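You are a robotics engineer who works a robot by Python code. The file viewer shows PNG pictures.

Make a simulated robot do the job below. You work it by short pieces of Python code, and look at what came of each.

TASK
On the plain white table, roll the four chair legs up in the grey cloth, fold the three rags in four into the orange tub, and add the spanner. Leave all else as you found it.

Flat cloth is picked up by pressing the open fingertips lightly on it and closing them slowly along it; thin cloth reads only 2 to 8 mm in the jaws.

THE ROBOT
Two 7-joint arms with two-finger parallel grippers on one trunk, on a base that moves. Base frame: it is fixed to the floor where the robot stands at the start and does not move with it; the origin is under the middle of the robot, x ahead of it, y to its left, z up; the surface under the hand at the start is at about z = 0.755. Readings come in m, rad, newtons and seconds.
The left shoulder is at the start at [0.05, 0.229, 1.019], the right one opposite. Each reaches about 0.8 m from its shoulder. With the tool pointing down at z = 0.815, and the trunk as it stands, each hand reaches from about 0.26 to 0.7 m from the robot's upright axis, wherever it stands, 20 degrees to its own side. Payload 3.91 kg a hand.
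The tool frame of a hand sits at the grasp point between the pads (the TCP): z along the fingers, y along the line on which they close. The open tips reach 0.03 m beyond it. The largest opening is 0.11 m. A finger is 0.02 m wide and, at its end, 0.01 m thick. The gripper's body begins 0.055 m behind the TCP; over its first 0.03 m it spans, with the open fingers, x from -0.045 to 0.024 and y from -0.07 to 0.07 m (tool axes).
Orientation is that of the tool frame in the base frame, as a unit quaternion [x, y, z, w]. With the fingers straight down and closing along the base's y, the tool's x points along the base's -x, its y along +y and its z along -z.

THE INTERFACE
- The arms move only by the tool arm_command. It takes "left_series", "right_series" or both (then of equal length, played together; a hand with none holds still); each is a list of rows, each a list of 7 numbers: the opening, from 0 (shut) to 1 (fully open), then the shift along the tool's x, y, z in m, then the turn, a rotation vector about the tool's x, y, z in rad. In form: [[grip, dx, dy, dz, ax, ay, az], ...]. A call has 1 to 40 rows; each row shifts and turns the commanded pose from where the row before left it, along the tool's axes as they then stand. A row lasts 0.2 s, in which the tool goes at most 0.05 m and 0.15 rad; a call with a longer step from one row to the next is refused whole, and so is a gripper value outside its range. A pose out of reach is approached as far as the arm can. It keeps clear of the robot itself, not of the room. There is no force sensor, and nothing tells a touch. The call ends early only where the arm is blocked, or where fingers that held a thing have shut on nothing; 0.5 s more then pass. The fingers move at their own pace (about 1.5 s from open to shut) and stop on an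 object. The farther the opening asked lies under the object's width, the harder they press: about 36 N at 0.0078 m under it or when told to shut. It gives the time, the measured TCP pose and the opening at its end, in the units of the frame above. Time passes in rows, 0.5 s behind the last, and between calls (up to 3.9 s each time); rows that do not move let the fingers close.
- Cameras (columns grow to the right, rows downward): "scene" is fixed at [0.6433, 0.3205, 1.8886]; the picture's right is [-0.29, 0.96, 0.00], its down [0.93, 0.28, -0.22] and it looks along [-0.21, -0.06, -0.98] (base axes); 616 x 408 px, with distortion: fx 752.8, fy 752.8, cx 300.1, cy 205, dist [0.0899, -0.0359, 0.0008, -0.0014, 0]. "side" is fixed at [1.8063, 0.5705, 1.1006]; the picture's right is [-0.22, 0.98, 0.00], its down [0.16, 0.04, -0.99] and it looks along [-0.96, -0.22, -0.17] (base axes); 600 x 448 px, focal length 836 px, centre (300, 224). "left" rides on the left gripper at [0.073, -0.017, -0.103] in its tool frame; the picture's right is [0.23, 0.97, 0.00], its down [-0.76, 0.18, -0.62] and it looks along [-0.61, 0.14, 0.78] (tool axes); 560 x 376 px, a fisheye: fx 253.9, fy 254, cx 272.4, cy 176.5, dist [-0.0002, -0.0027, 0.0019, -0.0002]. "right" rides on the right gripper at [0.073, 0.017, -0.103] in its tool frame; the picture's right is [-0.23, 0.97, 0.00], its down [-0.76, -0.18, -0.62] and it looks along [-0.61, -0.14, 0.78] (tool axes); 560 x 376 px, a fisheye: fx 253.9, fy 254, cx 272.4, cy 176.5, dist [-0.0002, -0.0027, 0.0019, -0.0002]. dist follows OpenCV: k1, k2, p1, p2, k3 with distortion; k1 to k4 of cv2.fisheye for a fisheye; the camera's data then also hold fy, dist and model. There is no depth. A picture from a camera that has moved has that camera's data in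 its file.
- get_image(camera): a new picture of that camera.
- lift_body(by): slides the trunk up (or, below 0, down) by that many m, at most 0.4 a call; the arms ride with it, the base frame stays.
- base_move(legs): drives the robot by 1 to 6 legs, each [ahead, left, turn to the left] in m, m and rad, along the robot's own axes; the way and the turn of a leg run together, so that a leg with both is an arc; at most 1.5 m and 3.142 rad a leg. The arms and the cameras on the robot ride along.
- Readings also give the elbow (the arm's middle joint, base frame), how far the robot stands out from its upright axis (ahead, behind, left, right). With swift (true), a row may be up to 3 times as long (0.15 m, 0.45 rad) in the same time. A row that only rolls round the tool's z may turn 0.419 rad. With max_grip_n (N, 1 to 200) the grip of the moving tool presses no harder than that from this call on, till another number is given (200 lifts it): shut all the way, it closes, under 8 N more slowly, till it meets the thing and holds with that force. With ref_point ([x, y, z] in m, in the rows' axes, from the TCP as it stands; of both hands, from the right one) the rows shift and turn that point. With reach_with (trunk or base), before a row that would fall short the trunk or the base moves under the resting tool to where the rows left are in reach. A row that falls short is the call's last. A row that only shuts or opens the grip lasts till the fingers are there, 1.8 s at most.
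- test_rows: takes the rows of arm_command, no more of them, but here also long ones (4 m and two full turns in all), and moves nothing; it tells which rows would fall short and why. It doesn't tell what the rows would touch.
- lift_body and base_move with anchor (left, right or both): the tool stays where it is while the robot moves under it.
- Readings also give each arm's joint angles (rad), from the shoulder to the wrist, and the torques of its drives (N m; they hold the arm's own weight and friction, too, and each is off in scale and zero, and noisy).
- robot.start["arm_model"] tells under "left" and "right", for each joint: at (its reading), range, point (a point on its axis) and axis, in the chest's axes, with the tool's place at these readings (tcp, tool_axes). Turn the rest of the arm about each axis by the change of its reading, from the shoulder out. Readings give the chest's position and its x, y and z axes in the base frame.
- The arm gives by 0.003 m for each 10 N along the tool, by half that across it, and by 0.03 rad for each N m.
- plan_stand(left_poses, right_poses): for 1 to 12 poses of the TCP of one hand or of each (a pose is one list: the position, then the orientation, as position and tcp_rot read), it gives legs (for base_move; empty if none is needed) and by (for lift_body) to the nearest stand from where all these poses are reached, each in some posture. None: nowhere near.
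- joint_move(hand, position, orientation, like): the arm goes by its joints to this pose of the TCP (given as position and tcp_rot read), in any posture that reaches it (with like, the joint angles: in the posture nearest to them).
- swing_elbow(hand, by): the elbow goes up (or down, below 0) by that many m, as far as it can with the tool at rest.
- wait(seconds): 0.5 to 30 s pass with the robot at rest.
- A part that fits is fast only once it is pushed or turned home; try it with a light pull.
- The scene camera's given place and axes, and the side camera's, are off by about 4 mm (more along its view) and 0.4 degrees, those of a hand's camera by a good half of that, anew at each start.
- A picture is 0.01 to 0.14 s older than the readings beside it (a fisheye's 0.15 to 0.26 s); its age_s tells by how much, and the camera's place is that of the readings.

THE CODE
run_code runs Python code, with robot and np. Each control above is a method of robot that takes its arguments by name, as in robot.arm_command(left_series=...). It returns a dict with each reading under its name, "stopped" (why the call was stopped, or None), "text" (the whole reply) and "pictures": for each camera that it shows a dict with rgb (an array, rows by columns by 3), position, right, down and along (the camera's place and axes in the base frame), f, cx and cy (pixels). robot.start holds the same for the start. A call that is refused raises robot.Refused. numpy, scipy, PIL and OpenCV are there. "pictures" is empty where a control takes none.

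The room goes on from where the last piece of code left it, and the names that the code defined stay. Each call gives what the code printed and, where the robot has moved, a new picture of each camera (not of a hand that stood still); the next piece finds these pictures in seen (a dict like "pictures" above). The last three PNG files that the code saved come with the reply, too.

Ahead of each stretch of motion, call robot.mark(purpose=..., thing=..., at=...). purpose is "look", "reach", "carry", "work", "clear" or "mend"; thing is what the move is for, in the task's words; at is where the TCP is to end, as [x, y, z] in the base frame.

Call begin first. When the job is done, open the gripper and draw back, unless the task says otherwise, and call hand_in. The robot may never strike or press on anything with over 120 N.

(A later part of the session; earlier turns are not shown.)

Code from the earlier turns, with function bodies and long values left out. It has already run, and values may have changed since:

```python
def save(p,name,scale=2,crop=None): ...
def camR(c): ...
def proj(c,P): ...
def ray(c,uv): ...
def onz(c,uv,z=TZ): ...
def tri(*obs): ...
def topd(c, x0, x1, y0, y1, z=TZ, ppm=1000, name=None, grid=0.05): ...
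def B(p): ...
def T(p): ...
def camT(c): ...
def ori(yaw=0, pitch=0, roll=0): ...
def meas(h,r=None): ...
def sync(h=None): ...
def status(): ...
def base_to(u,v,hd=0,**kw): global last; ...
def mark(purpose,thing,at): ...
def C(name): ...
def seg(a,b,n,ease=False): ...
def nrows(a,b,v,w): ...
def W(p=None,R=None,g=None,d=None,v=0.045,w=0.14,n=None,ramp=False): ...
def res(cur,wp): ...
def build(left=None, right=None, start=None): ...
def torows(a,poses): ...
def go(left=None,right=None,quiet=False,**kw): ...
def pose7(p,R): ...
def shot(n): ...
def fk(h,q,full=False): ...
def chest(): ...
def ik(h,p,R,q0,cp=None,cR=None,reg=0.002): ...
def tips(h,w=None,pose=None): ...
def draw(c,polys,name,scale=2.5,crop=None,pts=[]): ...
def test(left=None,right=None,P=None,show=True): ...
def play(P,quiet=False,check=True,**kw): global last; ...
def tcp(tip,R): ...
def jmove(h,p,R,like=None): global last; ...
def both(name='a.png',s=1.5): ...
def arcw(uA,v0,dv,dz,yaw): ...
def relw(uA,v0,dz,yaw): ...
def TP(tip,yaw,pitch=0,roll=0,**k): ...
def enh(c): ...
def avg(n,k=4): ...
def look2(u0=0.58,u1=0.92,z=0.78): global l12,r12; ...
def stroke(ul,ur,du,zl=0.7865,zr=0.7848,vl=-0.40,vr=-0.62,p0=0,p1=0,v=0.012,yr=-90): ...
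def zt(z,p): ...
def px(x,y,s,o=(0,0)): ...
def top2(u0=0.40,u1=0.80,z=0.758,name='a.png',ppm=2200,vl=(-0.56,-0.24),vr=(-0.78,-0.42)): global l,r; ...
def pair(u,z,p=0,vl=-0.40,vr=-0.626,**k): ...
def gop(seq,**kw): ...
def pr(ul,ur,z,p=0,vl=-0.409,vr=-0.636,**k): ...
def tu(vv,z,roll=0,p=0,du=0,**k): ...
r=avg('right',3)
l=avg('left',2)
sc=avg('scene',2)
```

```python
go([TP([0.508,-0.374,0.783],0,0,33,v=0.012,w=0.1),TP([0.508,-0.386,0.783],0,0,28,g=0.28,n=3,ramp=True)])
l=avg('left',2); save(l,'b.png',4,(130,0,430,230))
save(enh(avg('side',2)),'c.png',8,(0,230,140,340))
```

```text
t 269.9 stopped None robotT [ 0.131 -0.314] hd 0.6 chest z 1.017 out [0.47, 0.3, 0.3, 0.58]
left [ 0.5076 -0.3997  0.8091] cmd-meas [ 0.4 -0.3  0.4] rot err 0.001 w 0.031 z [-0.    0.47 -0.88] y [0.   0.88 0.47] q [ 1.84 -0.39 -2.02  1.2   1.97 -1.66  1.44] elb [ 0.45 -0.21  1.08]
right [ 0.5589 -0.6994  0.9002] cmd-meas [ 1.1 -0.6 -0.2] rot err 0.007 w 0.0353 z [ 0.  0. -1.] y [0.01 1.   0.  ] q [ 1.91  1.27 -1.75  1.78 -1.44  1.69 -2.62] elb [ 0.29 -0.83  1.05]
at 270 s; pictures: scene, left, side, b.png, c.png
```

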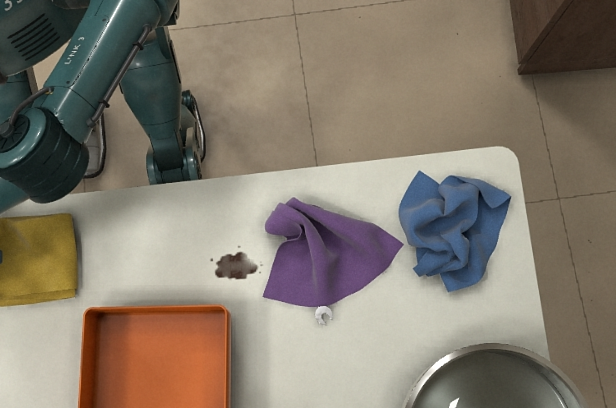

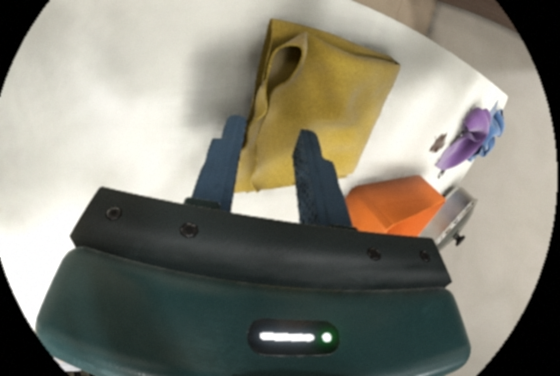

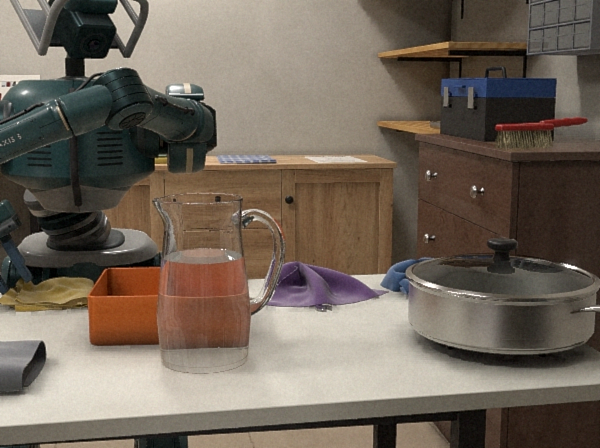

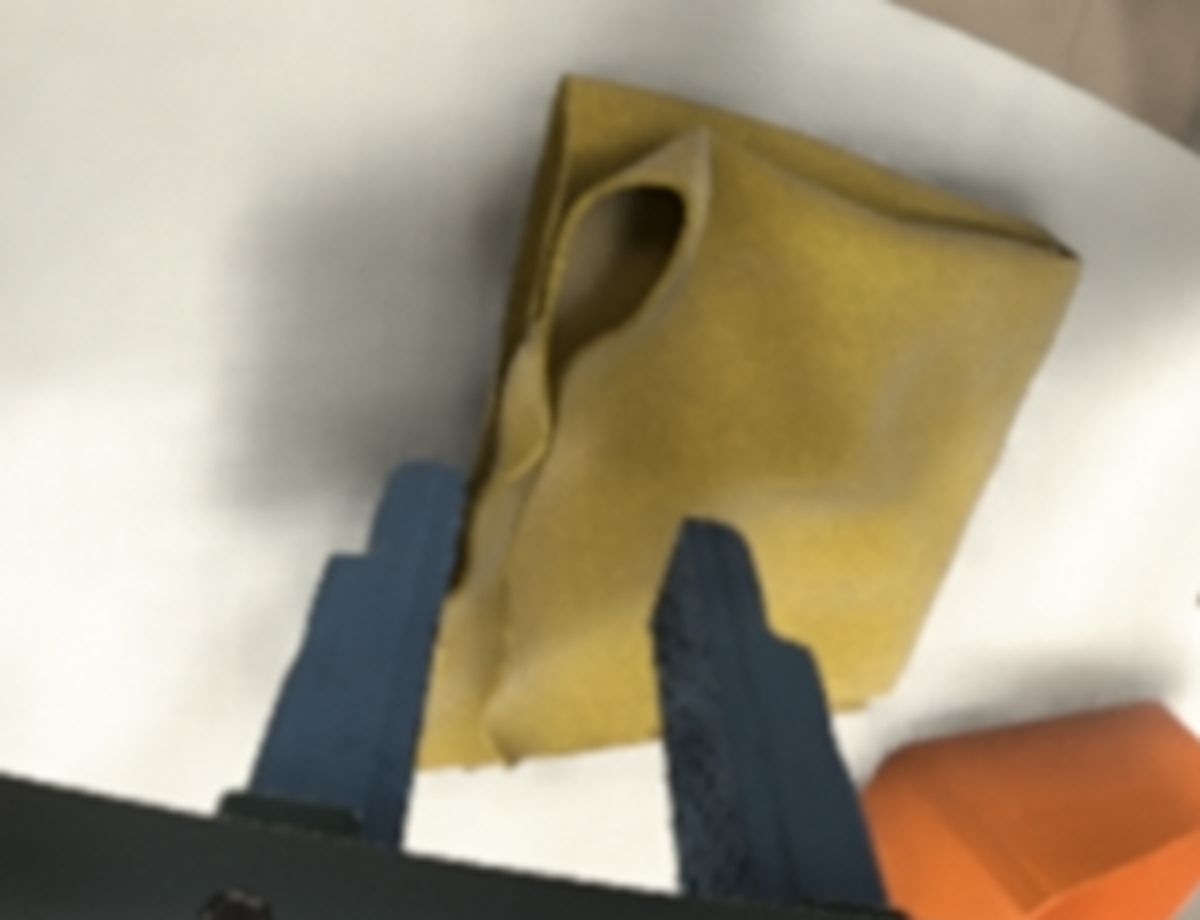

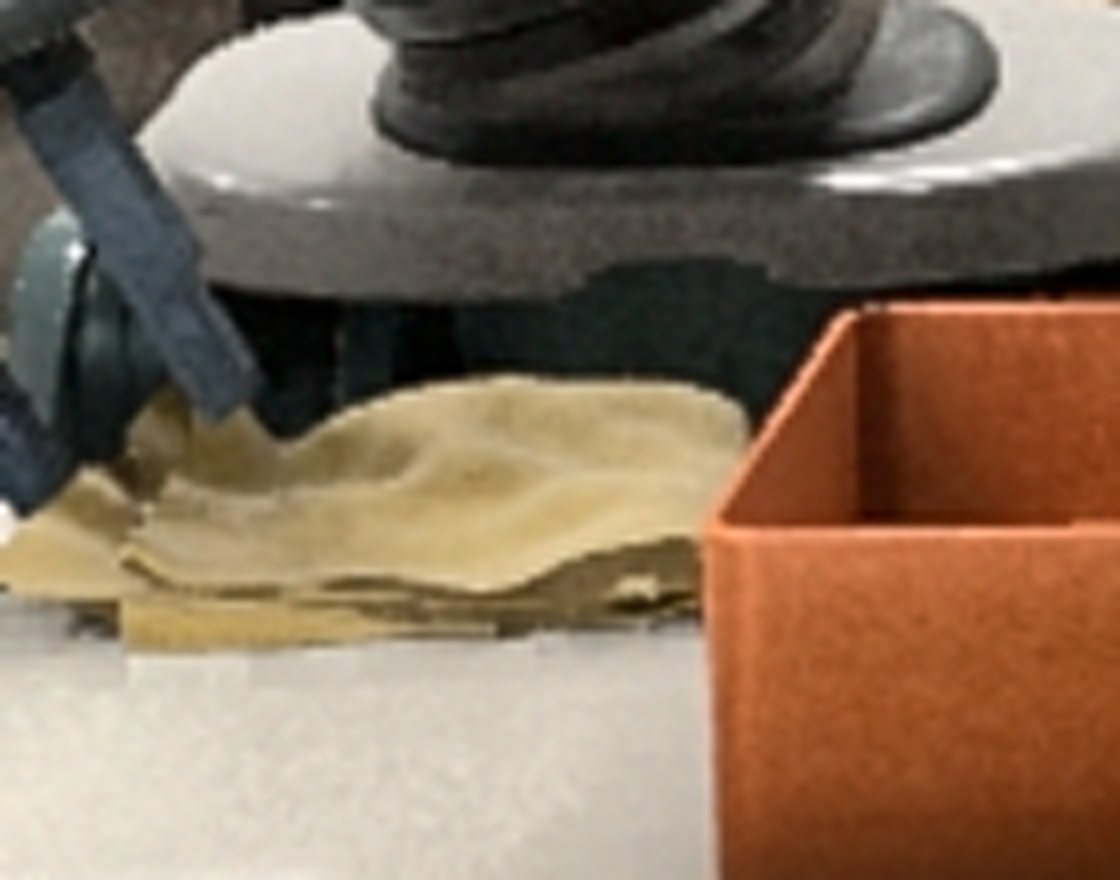

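```python
sd=avg('side',3); sc=avg('scene',3)
print(tri((l,px(705,130,4,(130,0))),(sd,px(172,388,8,(0,230)))))
print(tri((l,px(690,190,4,(130,0))),(sd,px(172,388,8,(0,230)))))
topd(l,0.41,0.61,-0.45,-0.23,z=0.765,ppm=4500,grid=0.02,name='a.png')
topd(sc,0.41,0.61,-0.45,-0.23,z=0.765,ppm=4500,grid=0.02,name='b.png')
```

```text
(array([ 0.44557018, -0.39074068,  0.78045711]), [0.007358991695281497, 0.007359306532078355])
(array([ 0.45339439, -0.39025274,  0.78162874]), [0.006507506360314466, 0.0065077911280675155])
at 270 s; pictures: a.png, b.png
```

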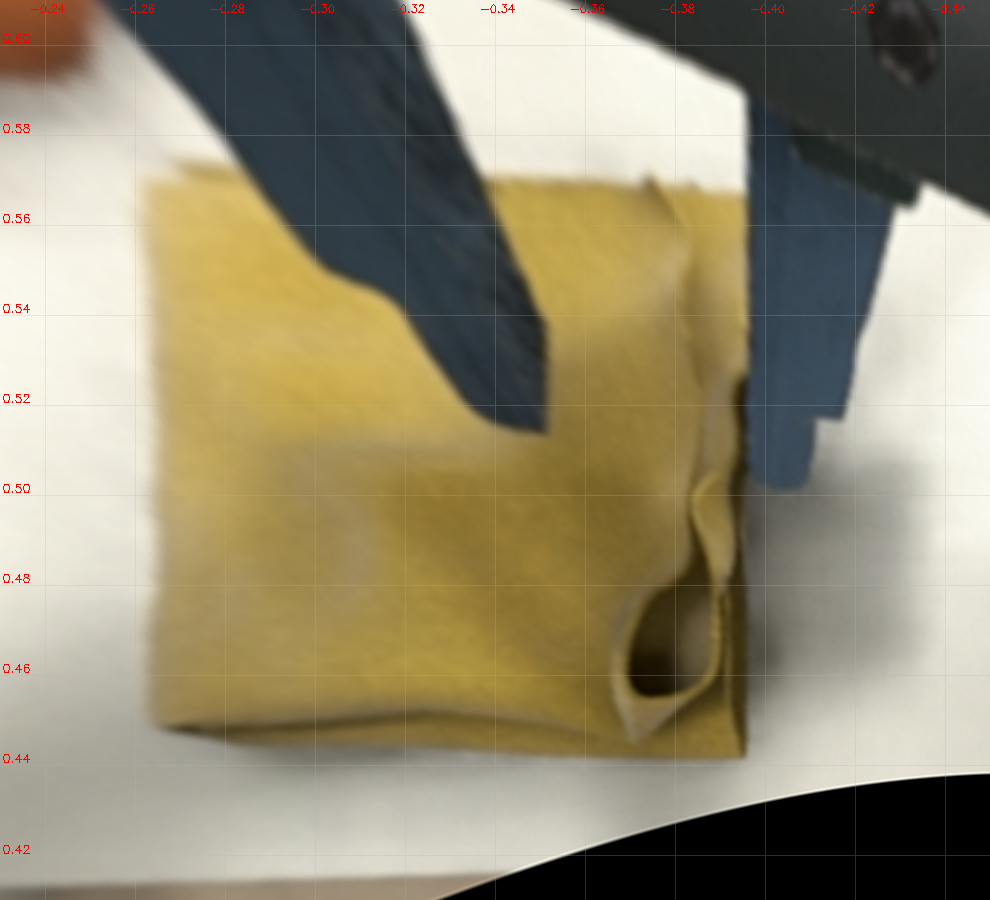

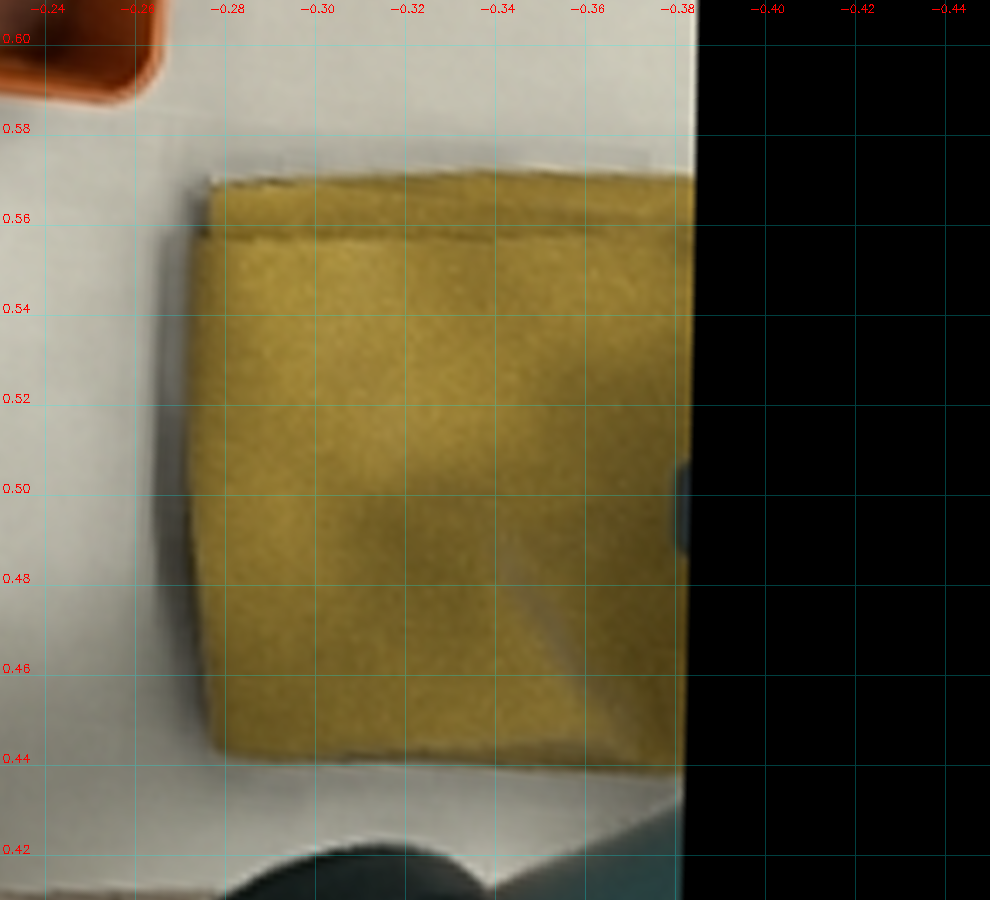

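```python
mark('work','yellow rag',[0.459,-0.405,0.80])
go([TP([0.49,-0.375,0.802],0,0,18,g=0.15,v=0.02),TP([0.46,-0.358,0.795],0,0,6,g=0,v=0.02),TP([0.459,-0.366,0.774],0,0,3,v=0.012),TP([0.459,-0.398,0.7675],0,0,0,v=0.01),TP([0.459,-0.404,0.775],0,0,0,v=0.01)],quiet=True)
mark('reach','yellow rag',[0.508,-0.39,0.82])
go([TP([0.48,-0.395,0.80],0,0,5,g=0.39,v=0.02),TP([0.508,-0.388,0.795],0,0,9,v=0.02)])
l=avg('left',2); save(l,'b.png',4,(130,0,430,230))
save(enh(avg('side',2)),'c.png',8,(0,230,140,340))
topd(l,0.41,0.61,-0.45,-0.23,z=0.762,ppm=4500,grid=0.02,name='a.png')
```

```text
t 273.8 stopped None robotT [ 0.131 -0.314] hd 0.6 chest z 1.017 out [0.47, 0.3, 0.3, 0.58]
left [ 0.507  -0.3921  0.8249] cmd-meas [ 1.  -0.6 -0.3] rot err 0.001 w 0.043 z [-0.    0.16 -0.99] y [-0.    0.99  0.16] q [ 1.86 -0.12 -1.88  1.5   1.88 -1.42  1.52] elb [ 0.47 -0.14  1.1 ]
right [ 0.5589 -0.6994  0.9002] cmd-meas [ 1.1 -0.6 -0.2] rot err 0.007 w 0.0353 z [ 0.  0. -1.] y [0.01 1.   0.  ] q [ 1.91  1.27 -1.75  1.78 -1.44  1.69 -2.62] elb [ 0.29 -0.83  1.05]
at 274 s; pictures: scene, left, side, b.png, c.png, a.png
```

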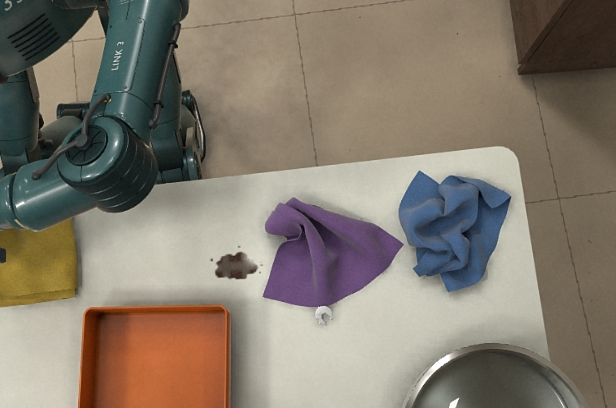

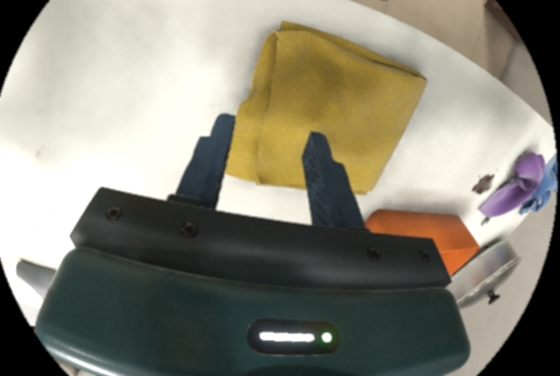

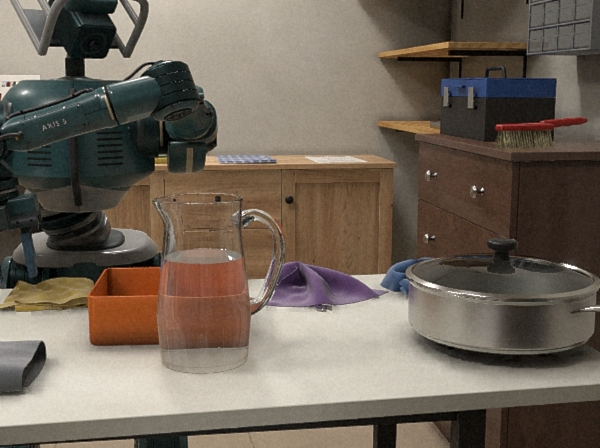

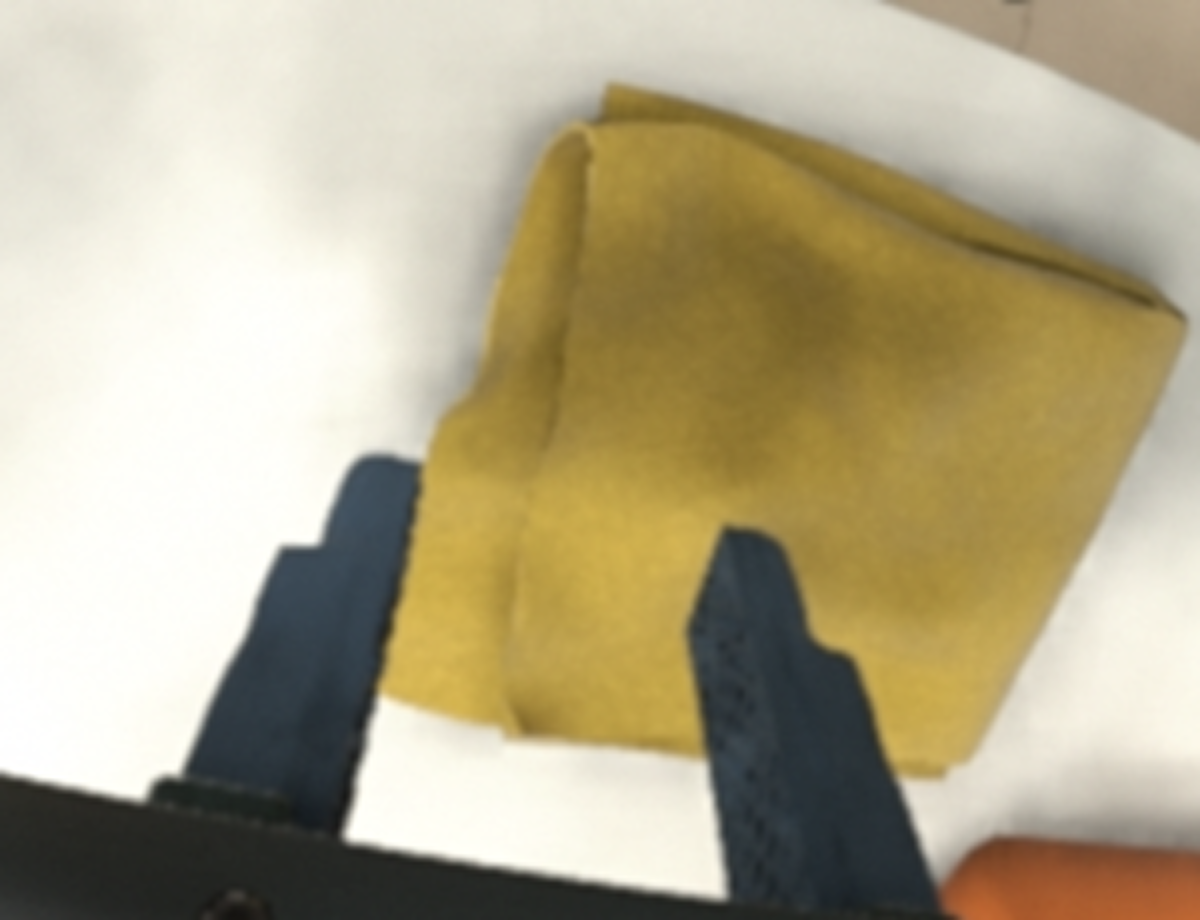

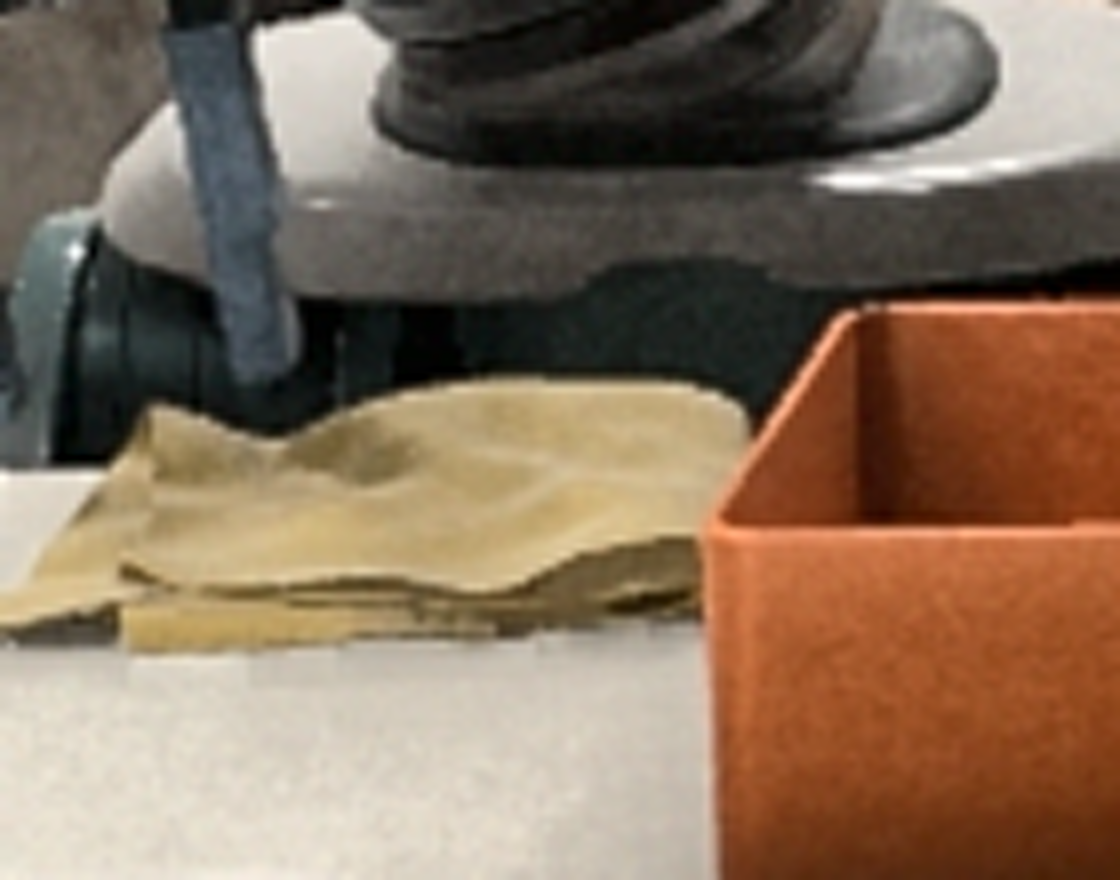

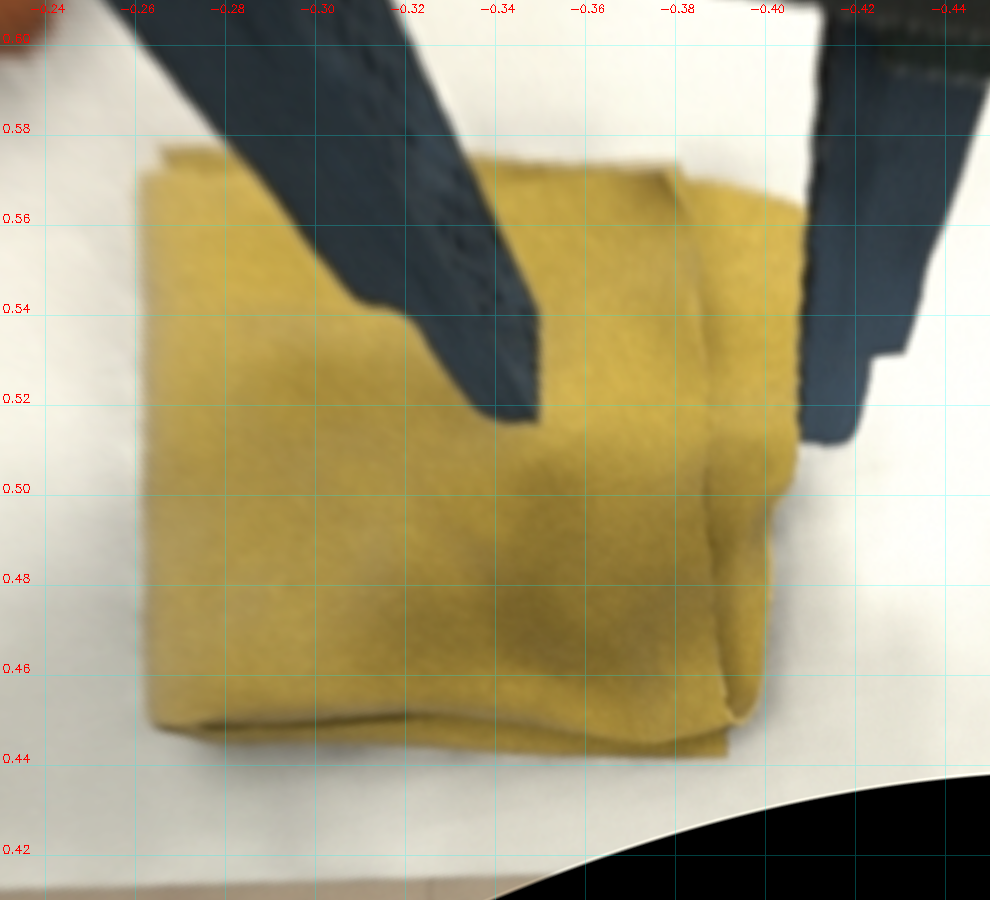

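```python
mark('reach','yellow rag',[0.508,-0.365,0.793])
go([TP([0.508,-0.386,0.772],0,0,7,g=0.52,v=0.012),TP([0.508,-0.386,0.7598],0,0,7,v=0.005)])
go([TP([0.508,-0.374,0.7602],0,0,10,g=0.3,n=3,ramp=True),TP([0.508,-0.360,0.7612],0,0,15,g=0,n=5,ramp=True),W(n=2)])
l=avg('left',1); save(l,'a.png',4,(130,0,430,230))
mark('carry','yellow rag',[0.508,-0.33,0.87])
go([TP([0.508,-0.357,0.785],0,0,12,v=0.015),TP([0.508,-0.335,0.84],0,0,5,v=0.025)])
l=avg('left',1); save(l,'b.png',4,(130,0,430,230))
save(enh(avg('side',2)),'c.png',8,(0,220,140,330))
```

```text
t 275.2 stopped None robotT [ 0.131 -0.313] hd 0.6 chest z 1.0174 out [0.47, 0.3, 0.3, 0.58]
left [ 0.5067 -0.3889  0.7923] cmd-meas [ 1.3 -0.7 -2.7] rot err 0.004 w 0.0565 z [-0.    0.12 -0.99] y [-0.    0.99  0.12] q [ 1.81 -0.1  -1.93  1.53  1.83 -1.32  1.53] elb [ 0.48 -0.13  1.08]
right [ 0.5586 -0.6993  0.9005] cmd-meas [ 1.4 -0.7 -0.5] rot err 0.007 w 0.0353 z [ 0.  0. -1.] y [0.01 1.   0.  ] q [ 1.91  1.27 -1.75  1.78 -1.44  1.69 -2.62] elb [ 0.29 -0.83  1.05]
t 277.3 stopped None robotT [ 0.131 -0.314] hd 0.6 chest z 1.0173 out [0.47, 0.3, 0.3, 0.58]
left [ 0.5073 -0.3676  0.7917] cmd-meas [ 0.7 -0.2 -1.5] rot err 0.005 w 0.0081 z [ 0.    0.26 -0.97] y [-0.    0.97  0.26] q [ 1.83 -0.13 -1.97  1.52  1.85 -1.43  1.52] elb [ 0.47 -0.14  1.09]
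right [ 0.5586 -0.6994  0.9003] cmd-meas [ 1.4 -0.6 -0.3] rot err 0.007 w 0.0353 z [ 0.  0. -1.] y [0.01 1.   0.  ] q [ 1.91  1.27 -1.75  1.78 -1.44  1.69 -2.62] elb [ 0.29 -0.83  1.05]
t 278.8 stopped None robotT [ 0.131 -0.314] hd 0.6 chest z 1.017 out [0.47, 0.3, 0.3, 0.58]
left [ 0.5066 -0.3372  0.8703] cmd-meas [ 1.4 -0.4 -0.4] rot err 0.006 w 0.0036 z [-0.    0.09 -1.  ] y [0.01 1.   0.09] q [ 1.95  0.12 -1.83  1.72  1.92 -1.41  1.49] elb [ 0.47 -0.06  1.13]
right [ 0.5589 -0.6995  0.9002] cmd-meas [ 1.1 -0.5 -0.2] rot err 0.007 w 0.0353 z [ 0.  0. -1.] y [0.01 1.   0.  ] q [ 1.91  1.27 -1.75  1.78 -1.44  1.69 -2.62] elb [ 0.29 -0.83  1.05]
at 279 s; pictures: scene, left, side, a.png, b.png, c.png
```

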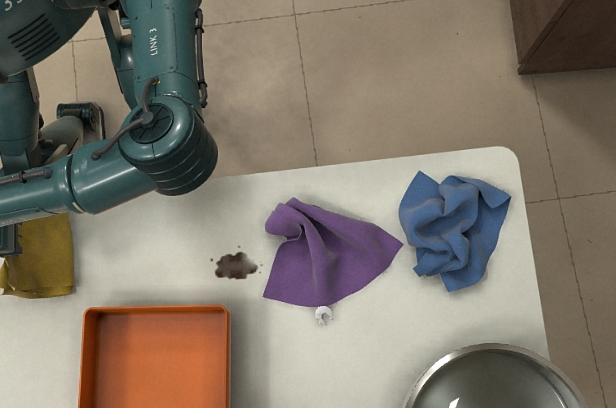

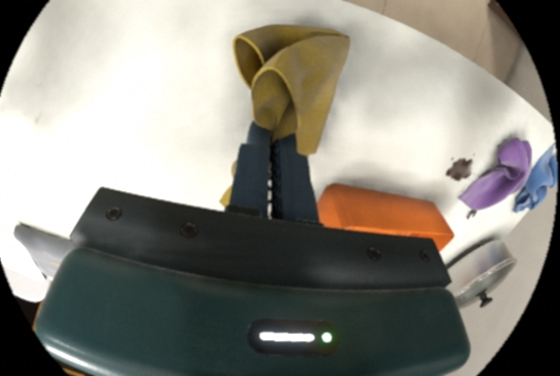

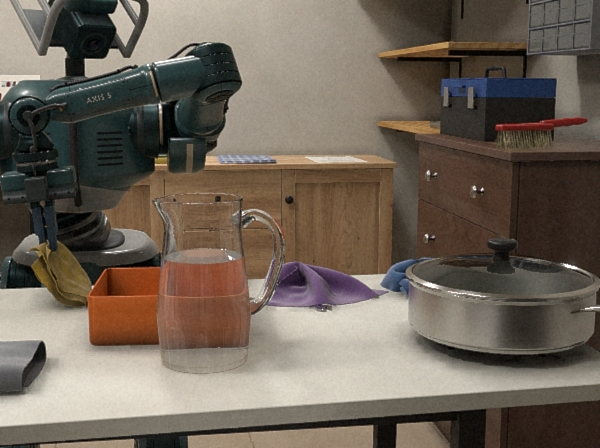

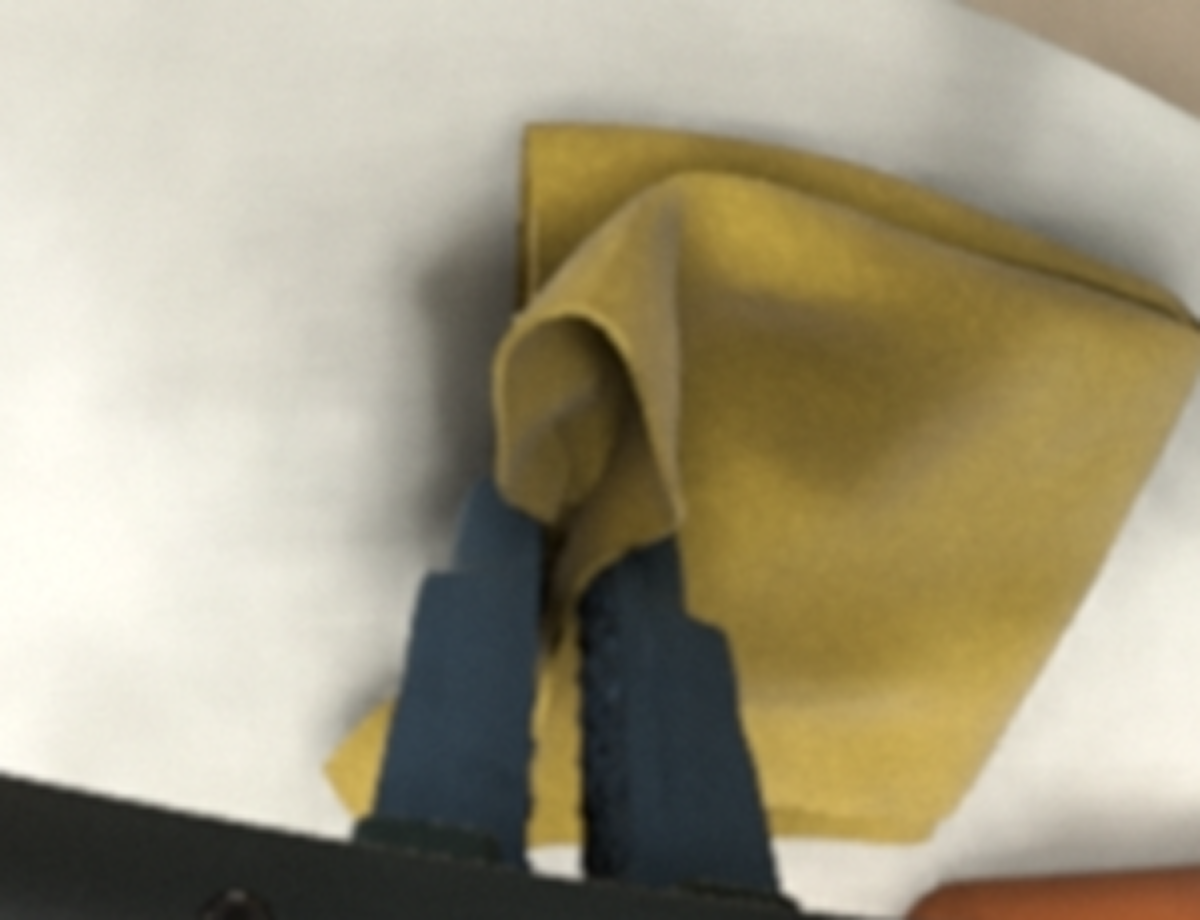

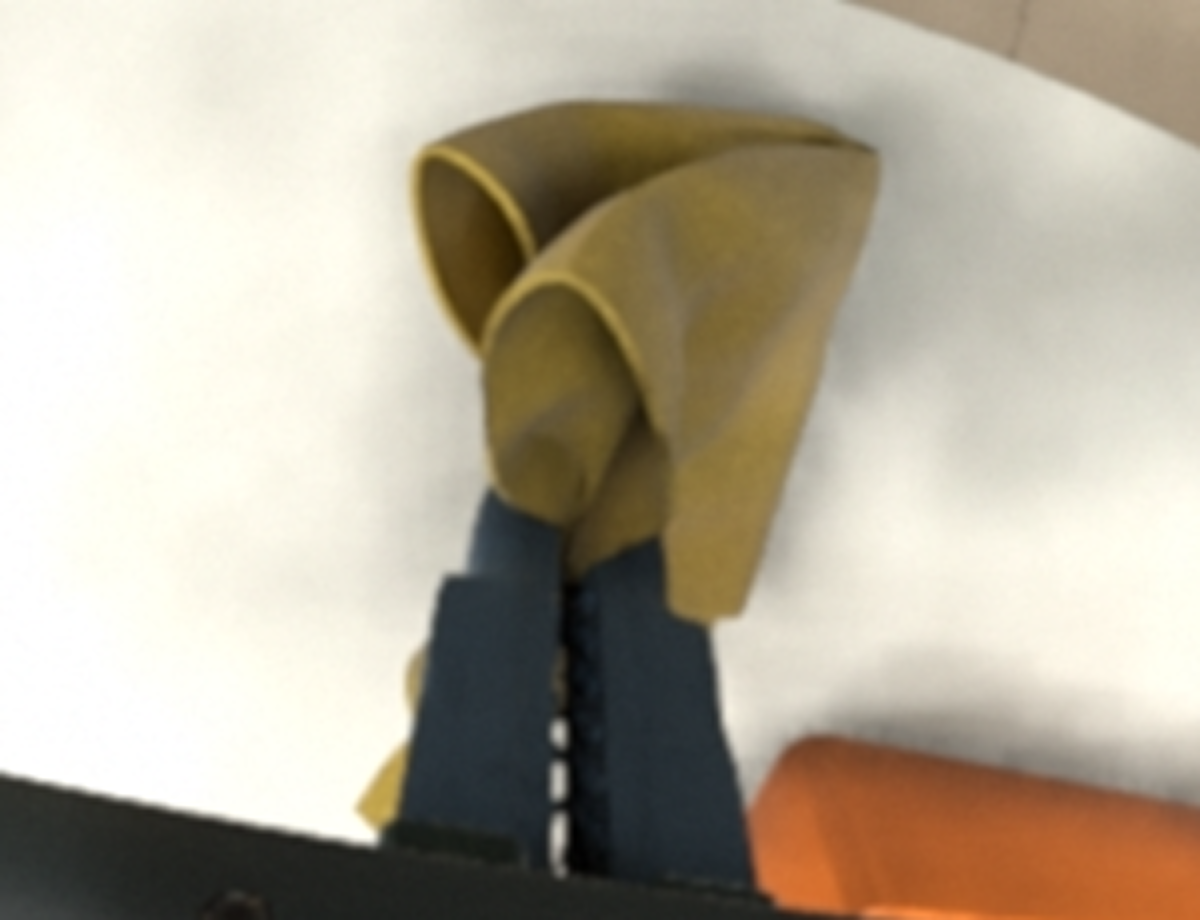

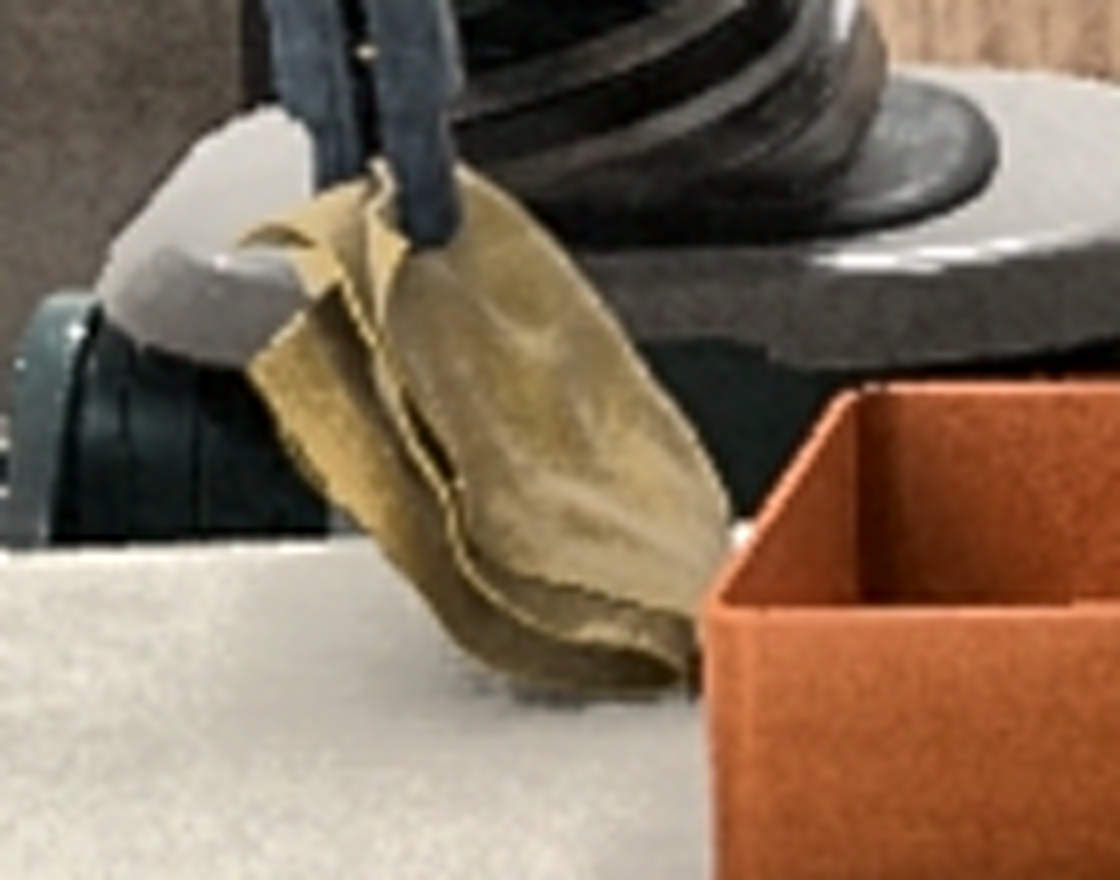

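```python
mark('carry','yellow rag',[0.697,-0.12,0.98])
go([TP([0.515,-0.315,0.90],0,0,5,v=0.03),TP([0.56,-0.26,0.955],-1,0,8,v=0.035),tu(-0.125,0.95,12,v=0.035)])
l=avg('left',1); save(l,'b.png',3)
save(enh(avg('side',2)),'c.png',6,(80,150,280,350))
save(avg('scene',2),'a.png',4,(0,200,260,408))
```

```text
t 282.0 stopped None robotT [ 0.131 -0.314] hd 0.6 chest z 1.0177 out [0.62, 0.3, 0.38, 0.58]
left [ 0.694  -0.1308  0.9791] cmd-meas [ 1.7 -0.4  0.2] rot err 0.003 w 0.0036 z [-0.    0.21 -0.98] y [0.09 0.97 0.21] q [ 2.    0.33 -1.88  1.06  1.84 -1.76  0.56] elb [0.45 0.   1.14]
right [ 0.5588 -0.6995  0.9001] cmd-meas [ 1.2 -0.5 -0.1] rot err 0.007 w 0.0353 z [ 0.  0. -1.] y [0.01 1.   0.  ] q [ 1.91  1.27 -1.75  1.78 -1.44  1.69 -2.62] elb [ 0.29 -0.83  1.05]
at 283 s; pictures: scene, left, side, b.png, c.png, a.png
```

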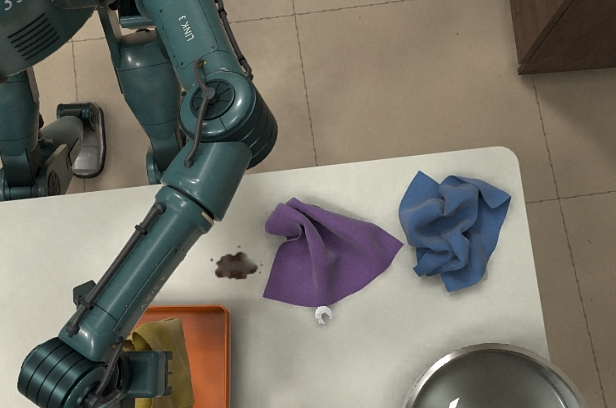

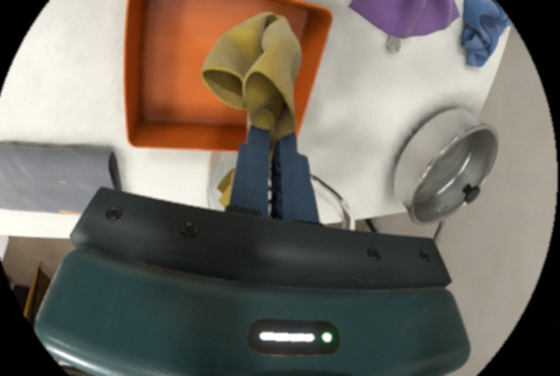

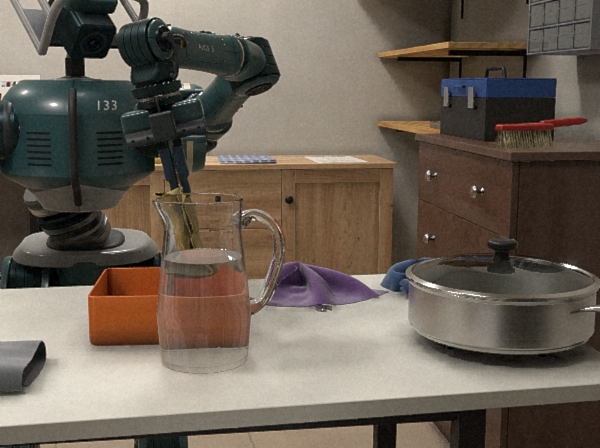

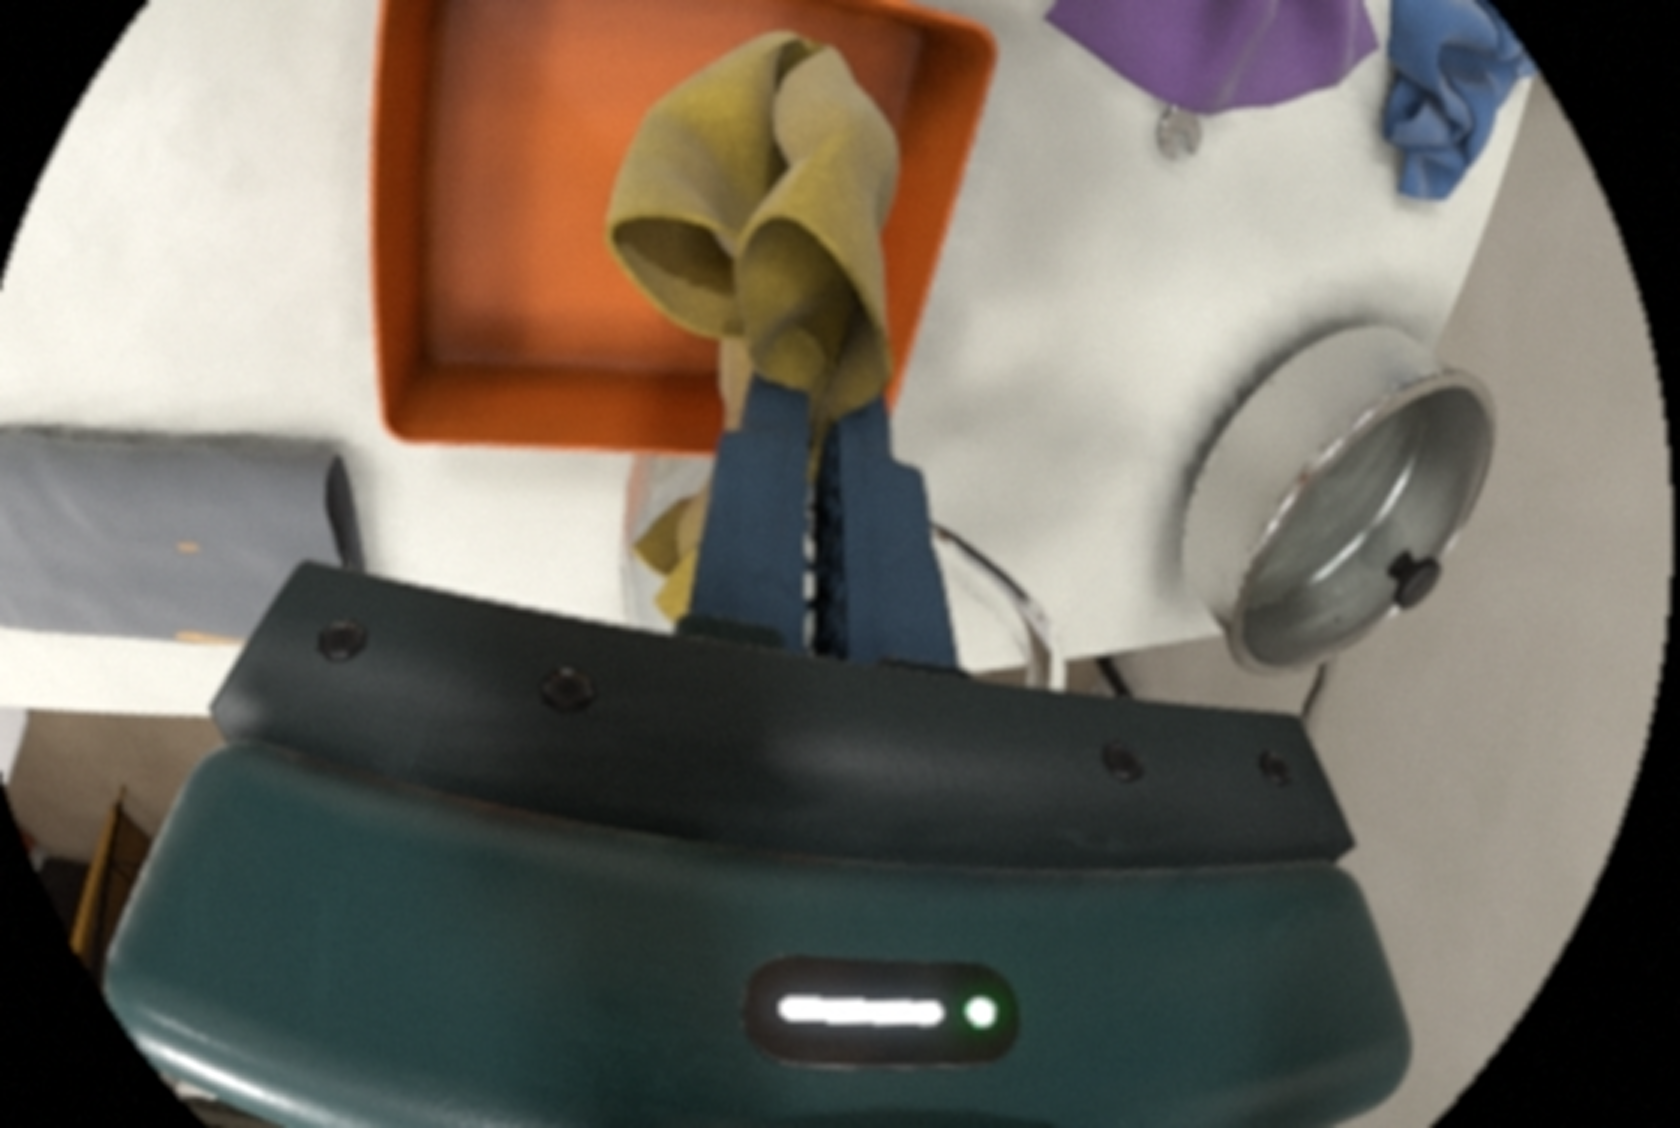

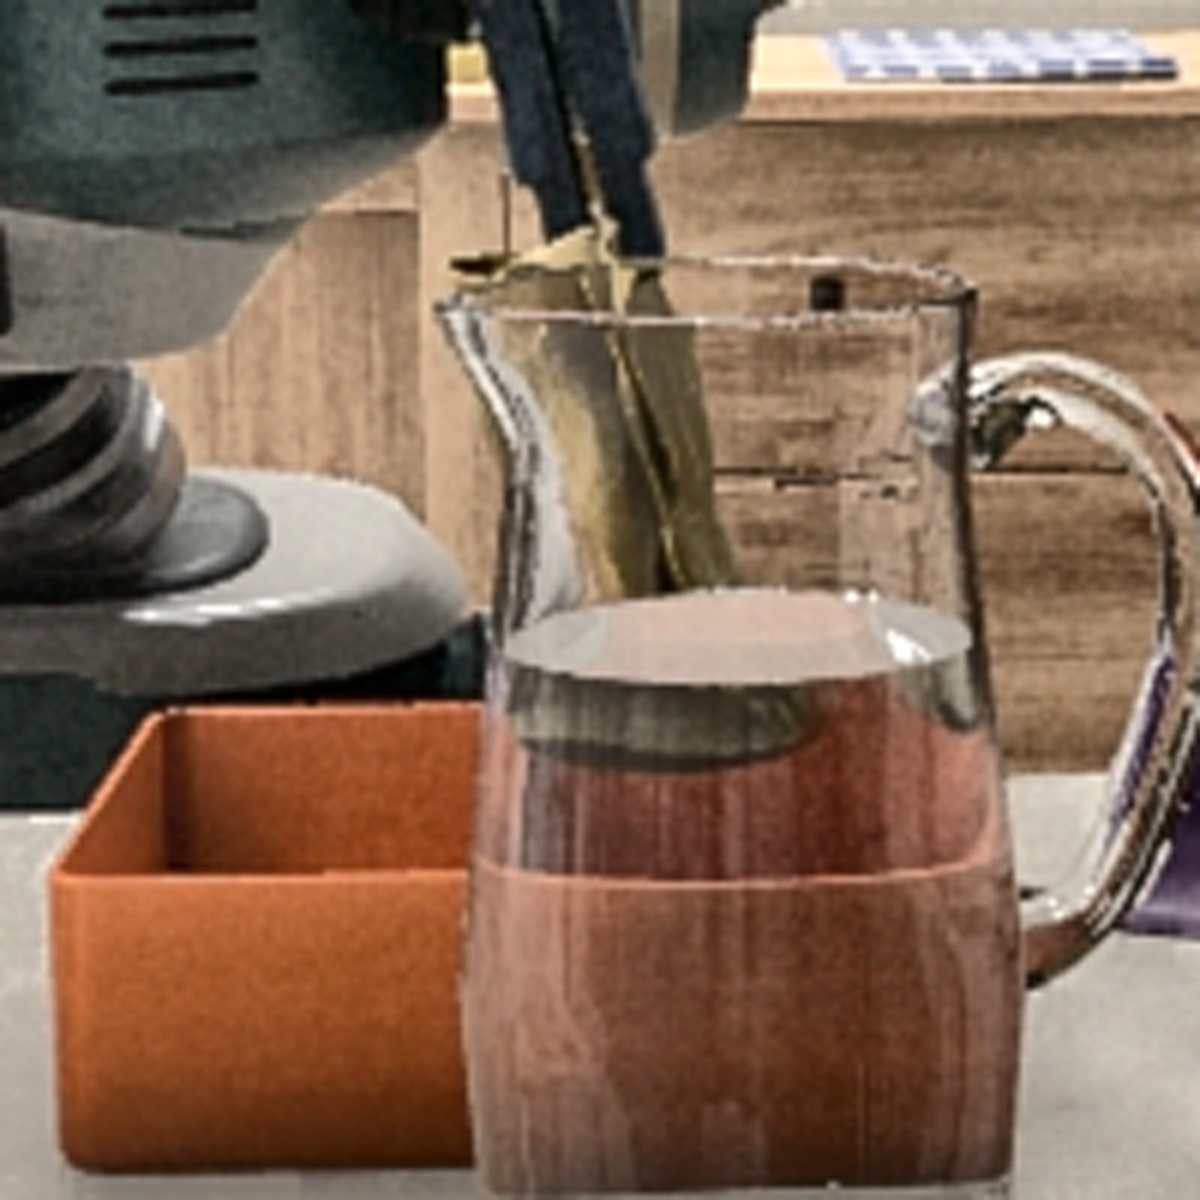

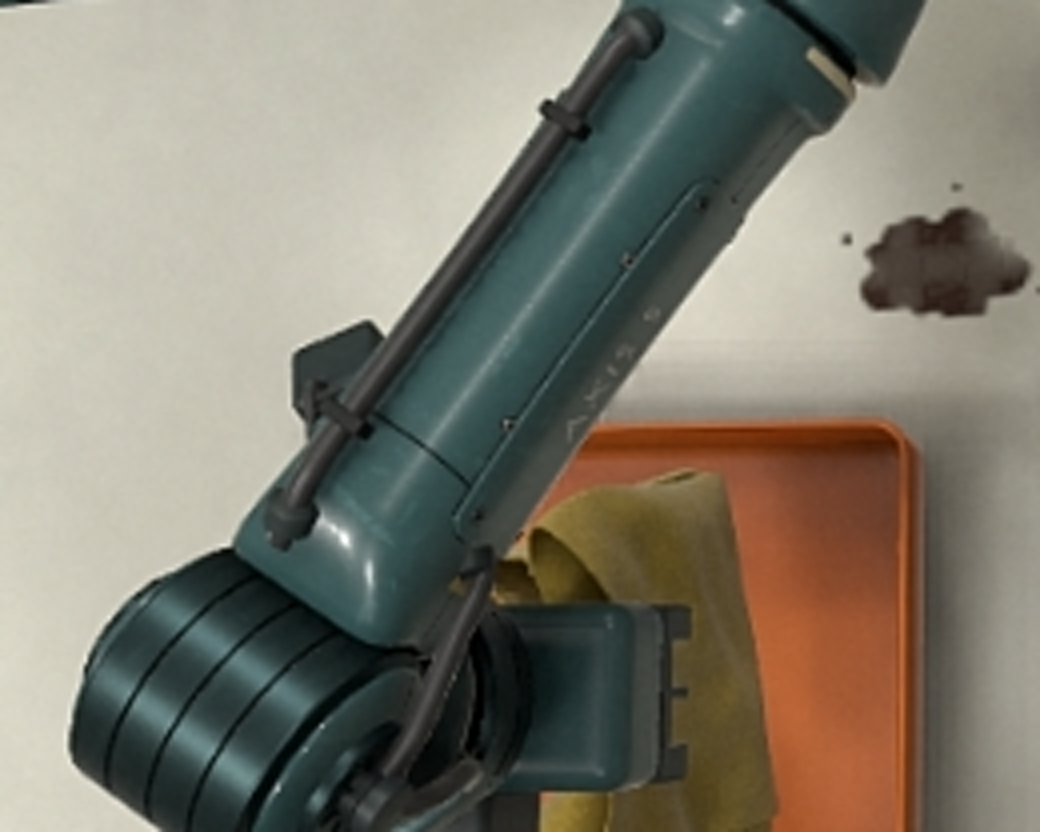

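```python
mark('carry','yellow rag',[0.69,-0.205,0.805])
go([tu(-0.10,0.91,14,du=0.002,v=0.02),tu(-0.10,0.882,15,du=0.002,v=0.015),tu(-0.135,0.86,15,du=0.002,v=0.02),tu(-0.172,0.825,15,du=0.002,v=0.02),tu(-0.20,0.779,13,du=0.002,v=0.018)])
l=avg('left',1); save(l,'b.png',3)
save(avg('scene',2),'a.png',5,(40,280,260,408))
```

```text
t 286.2 stopped None robotT [ 0.131 -0.313] hd 0.6 chest z 1.0177 out [0.61, 0.3, 0.33, 0.58]
left [ 0.6902 -0.207   0.808 ] cmd-meas [0.7 0.3 0.2] rot err 0.004 w 0.0036 z [-0.    0.23 -0.97] y [0.09 0.97 0.23] q [ 1.73  0.18 -1.96  1.1   1.73 -1.5   0.78] elb [ 0.48 -0.04  1.06]
right [ 0.5589 -0.6995  0.9   ] cmd-meas [ 1.1 -0.5  0. ] rot err 0.007 w 0.0353 z [ 0.  0. -1.] y [0.01 1.   0.  ] q [ 1.91  1.27 -1.75  1.78 -1.44  1.69 -2.62] elb [ 0.29 -0.83  1.05]
at 286 s; pictures: scene, left, side, b.png, a.png
```

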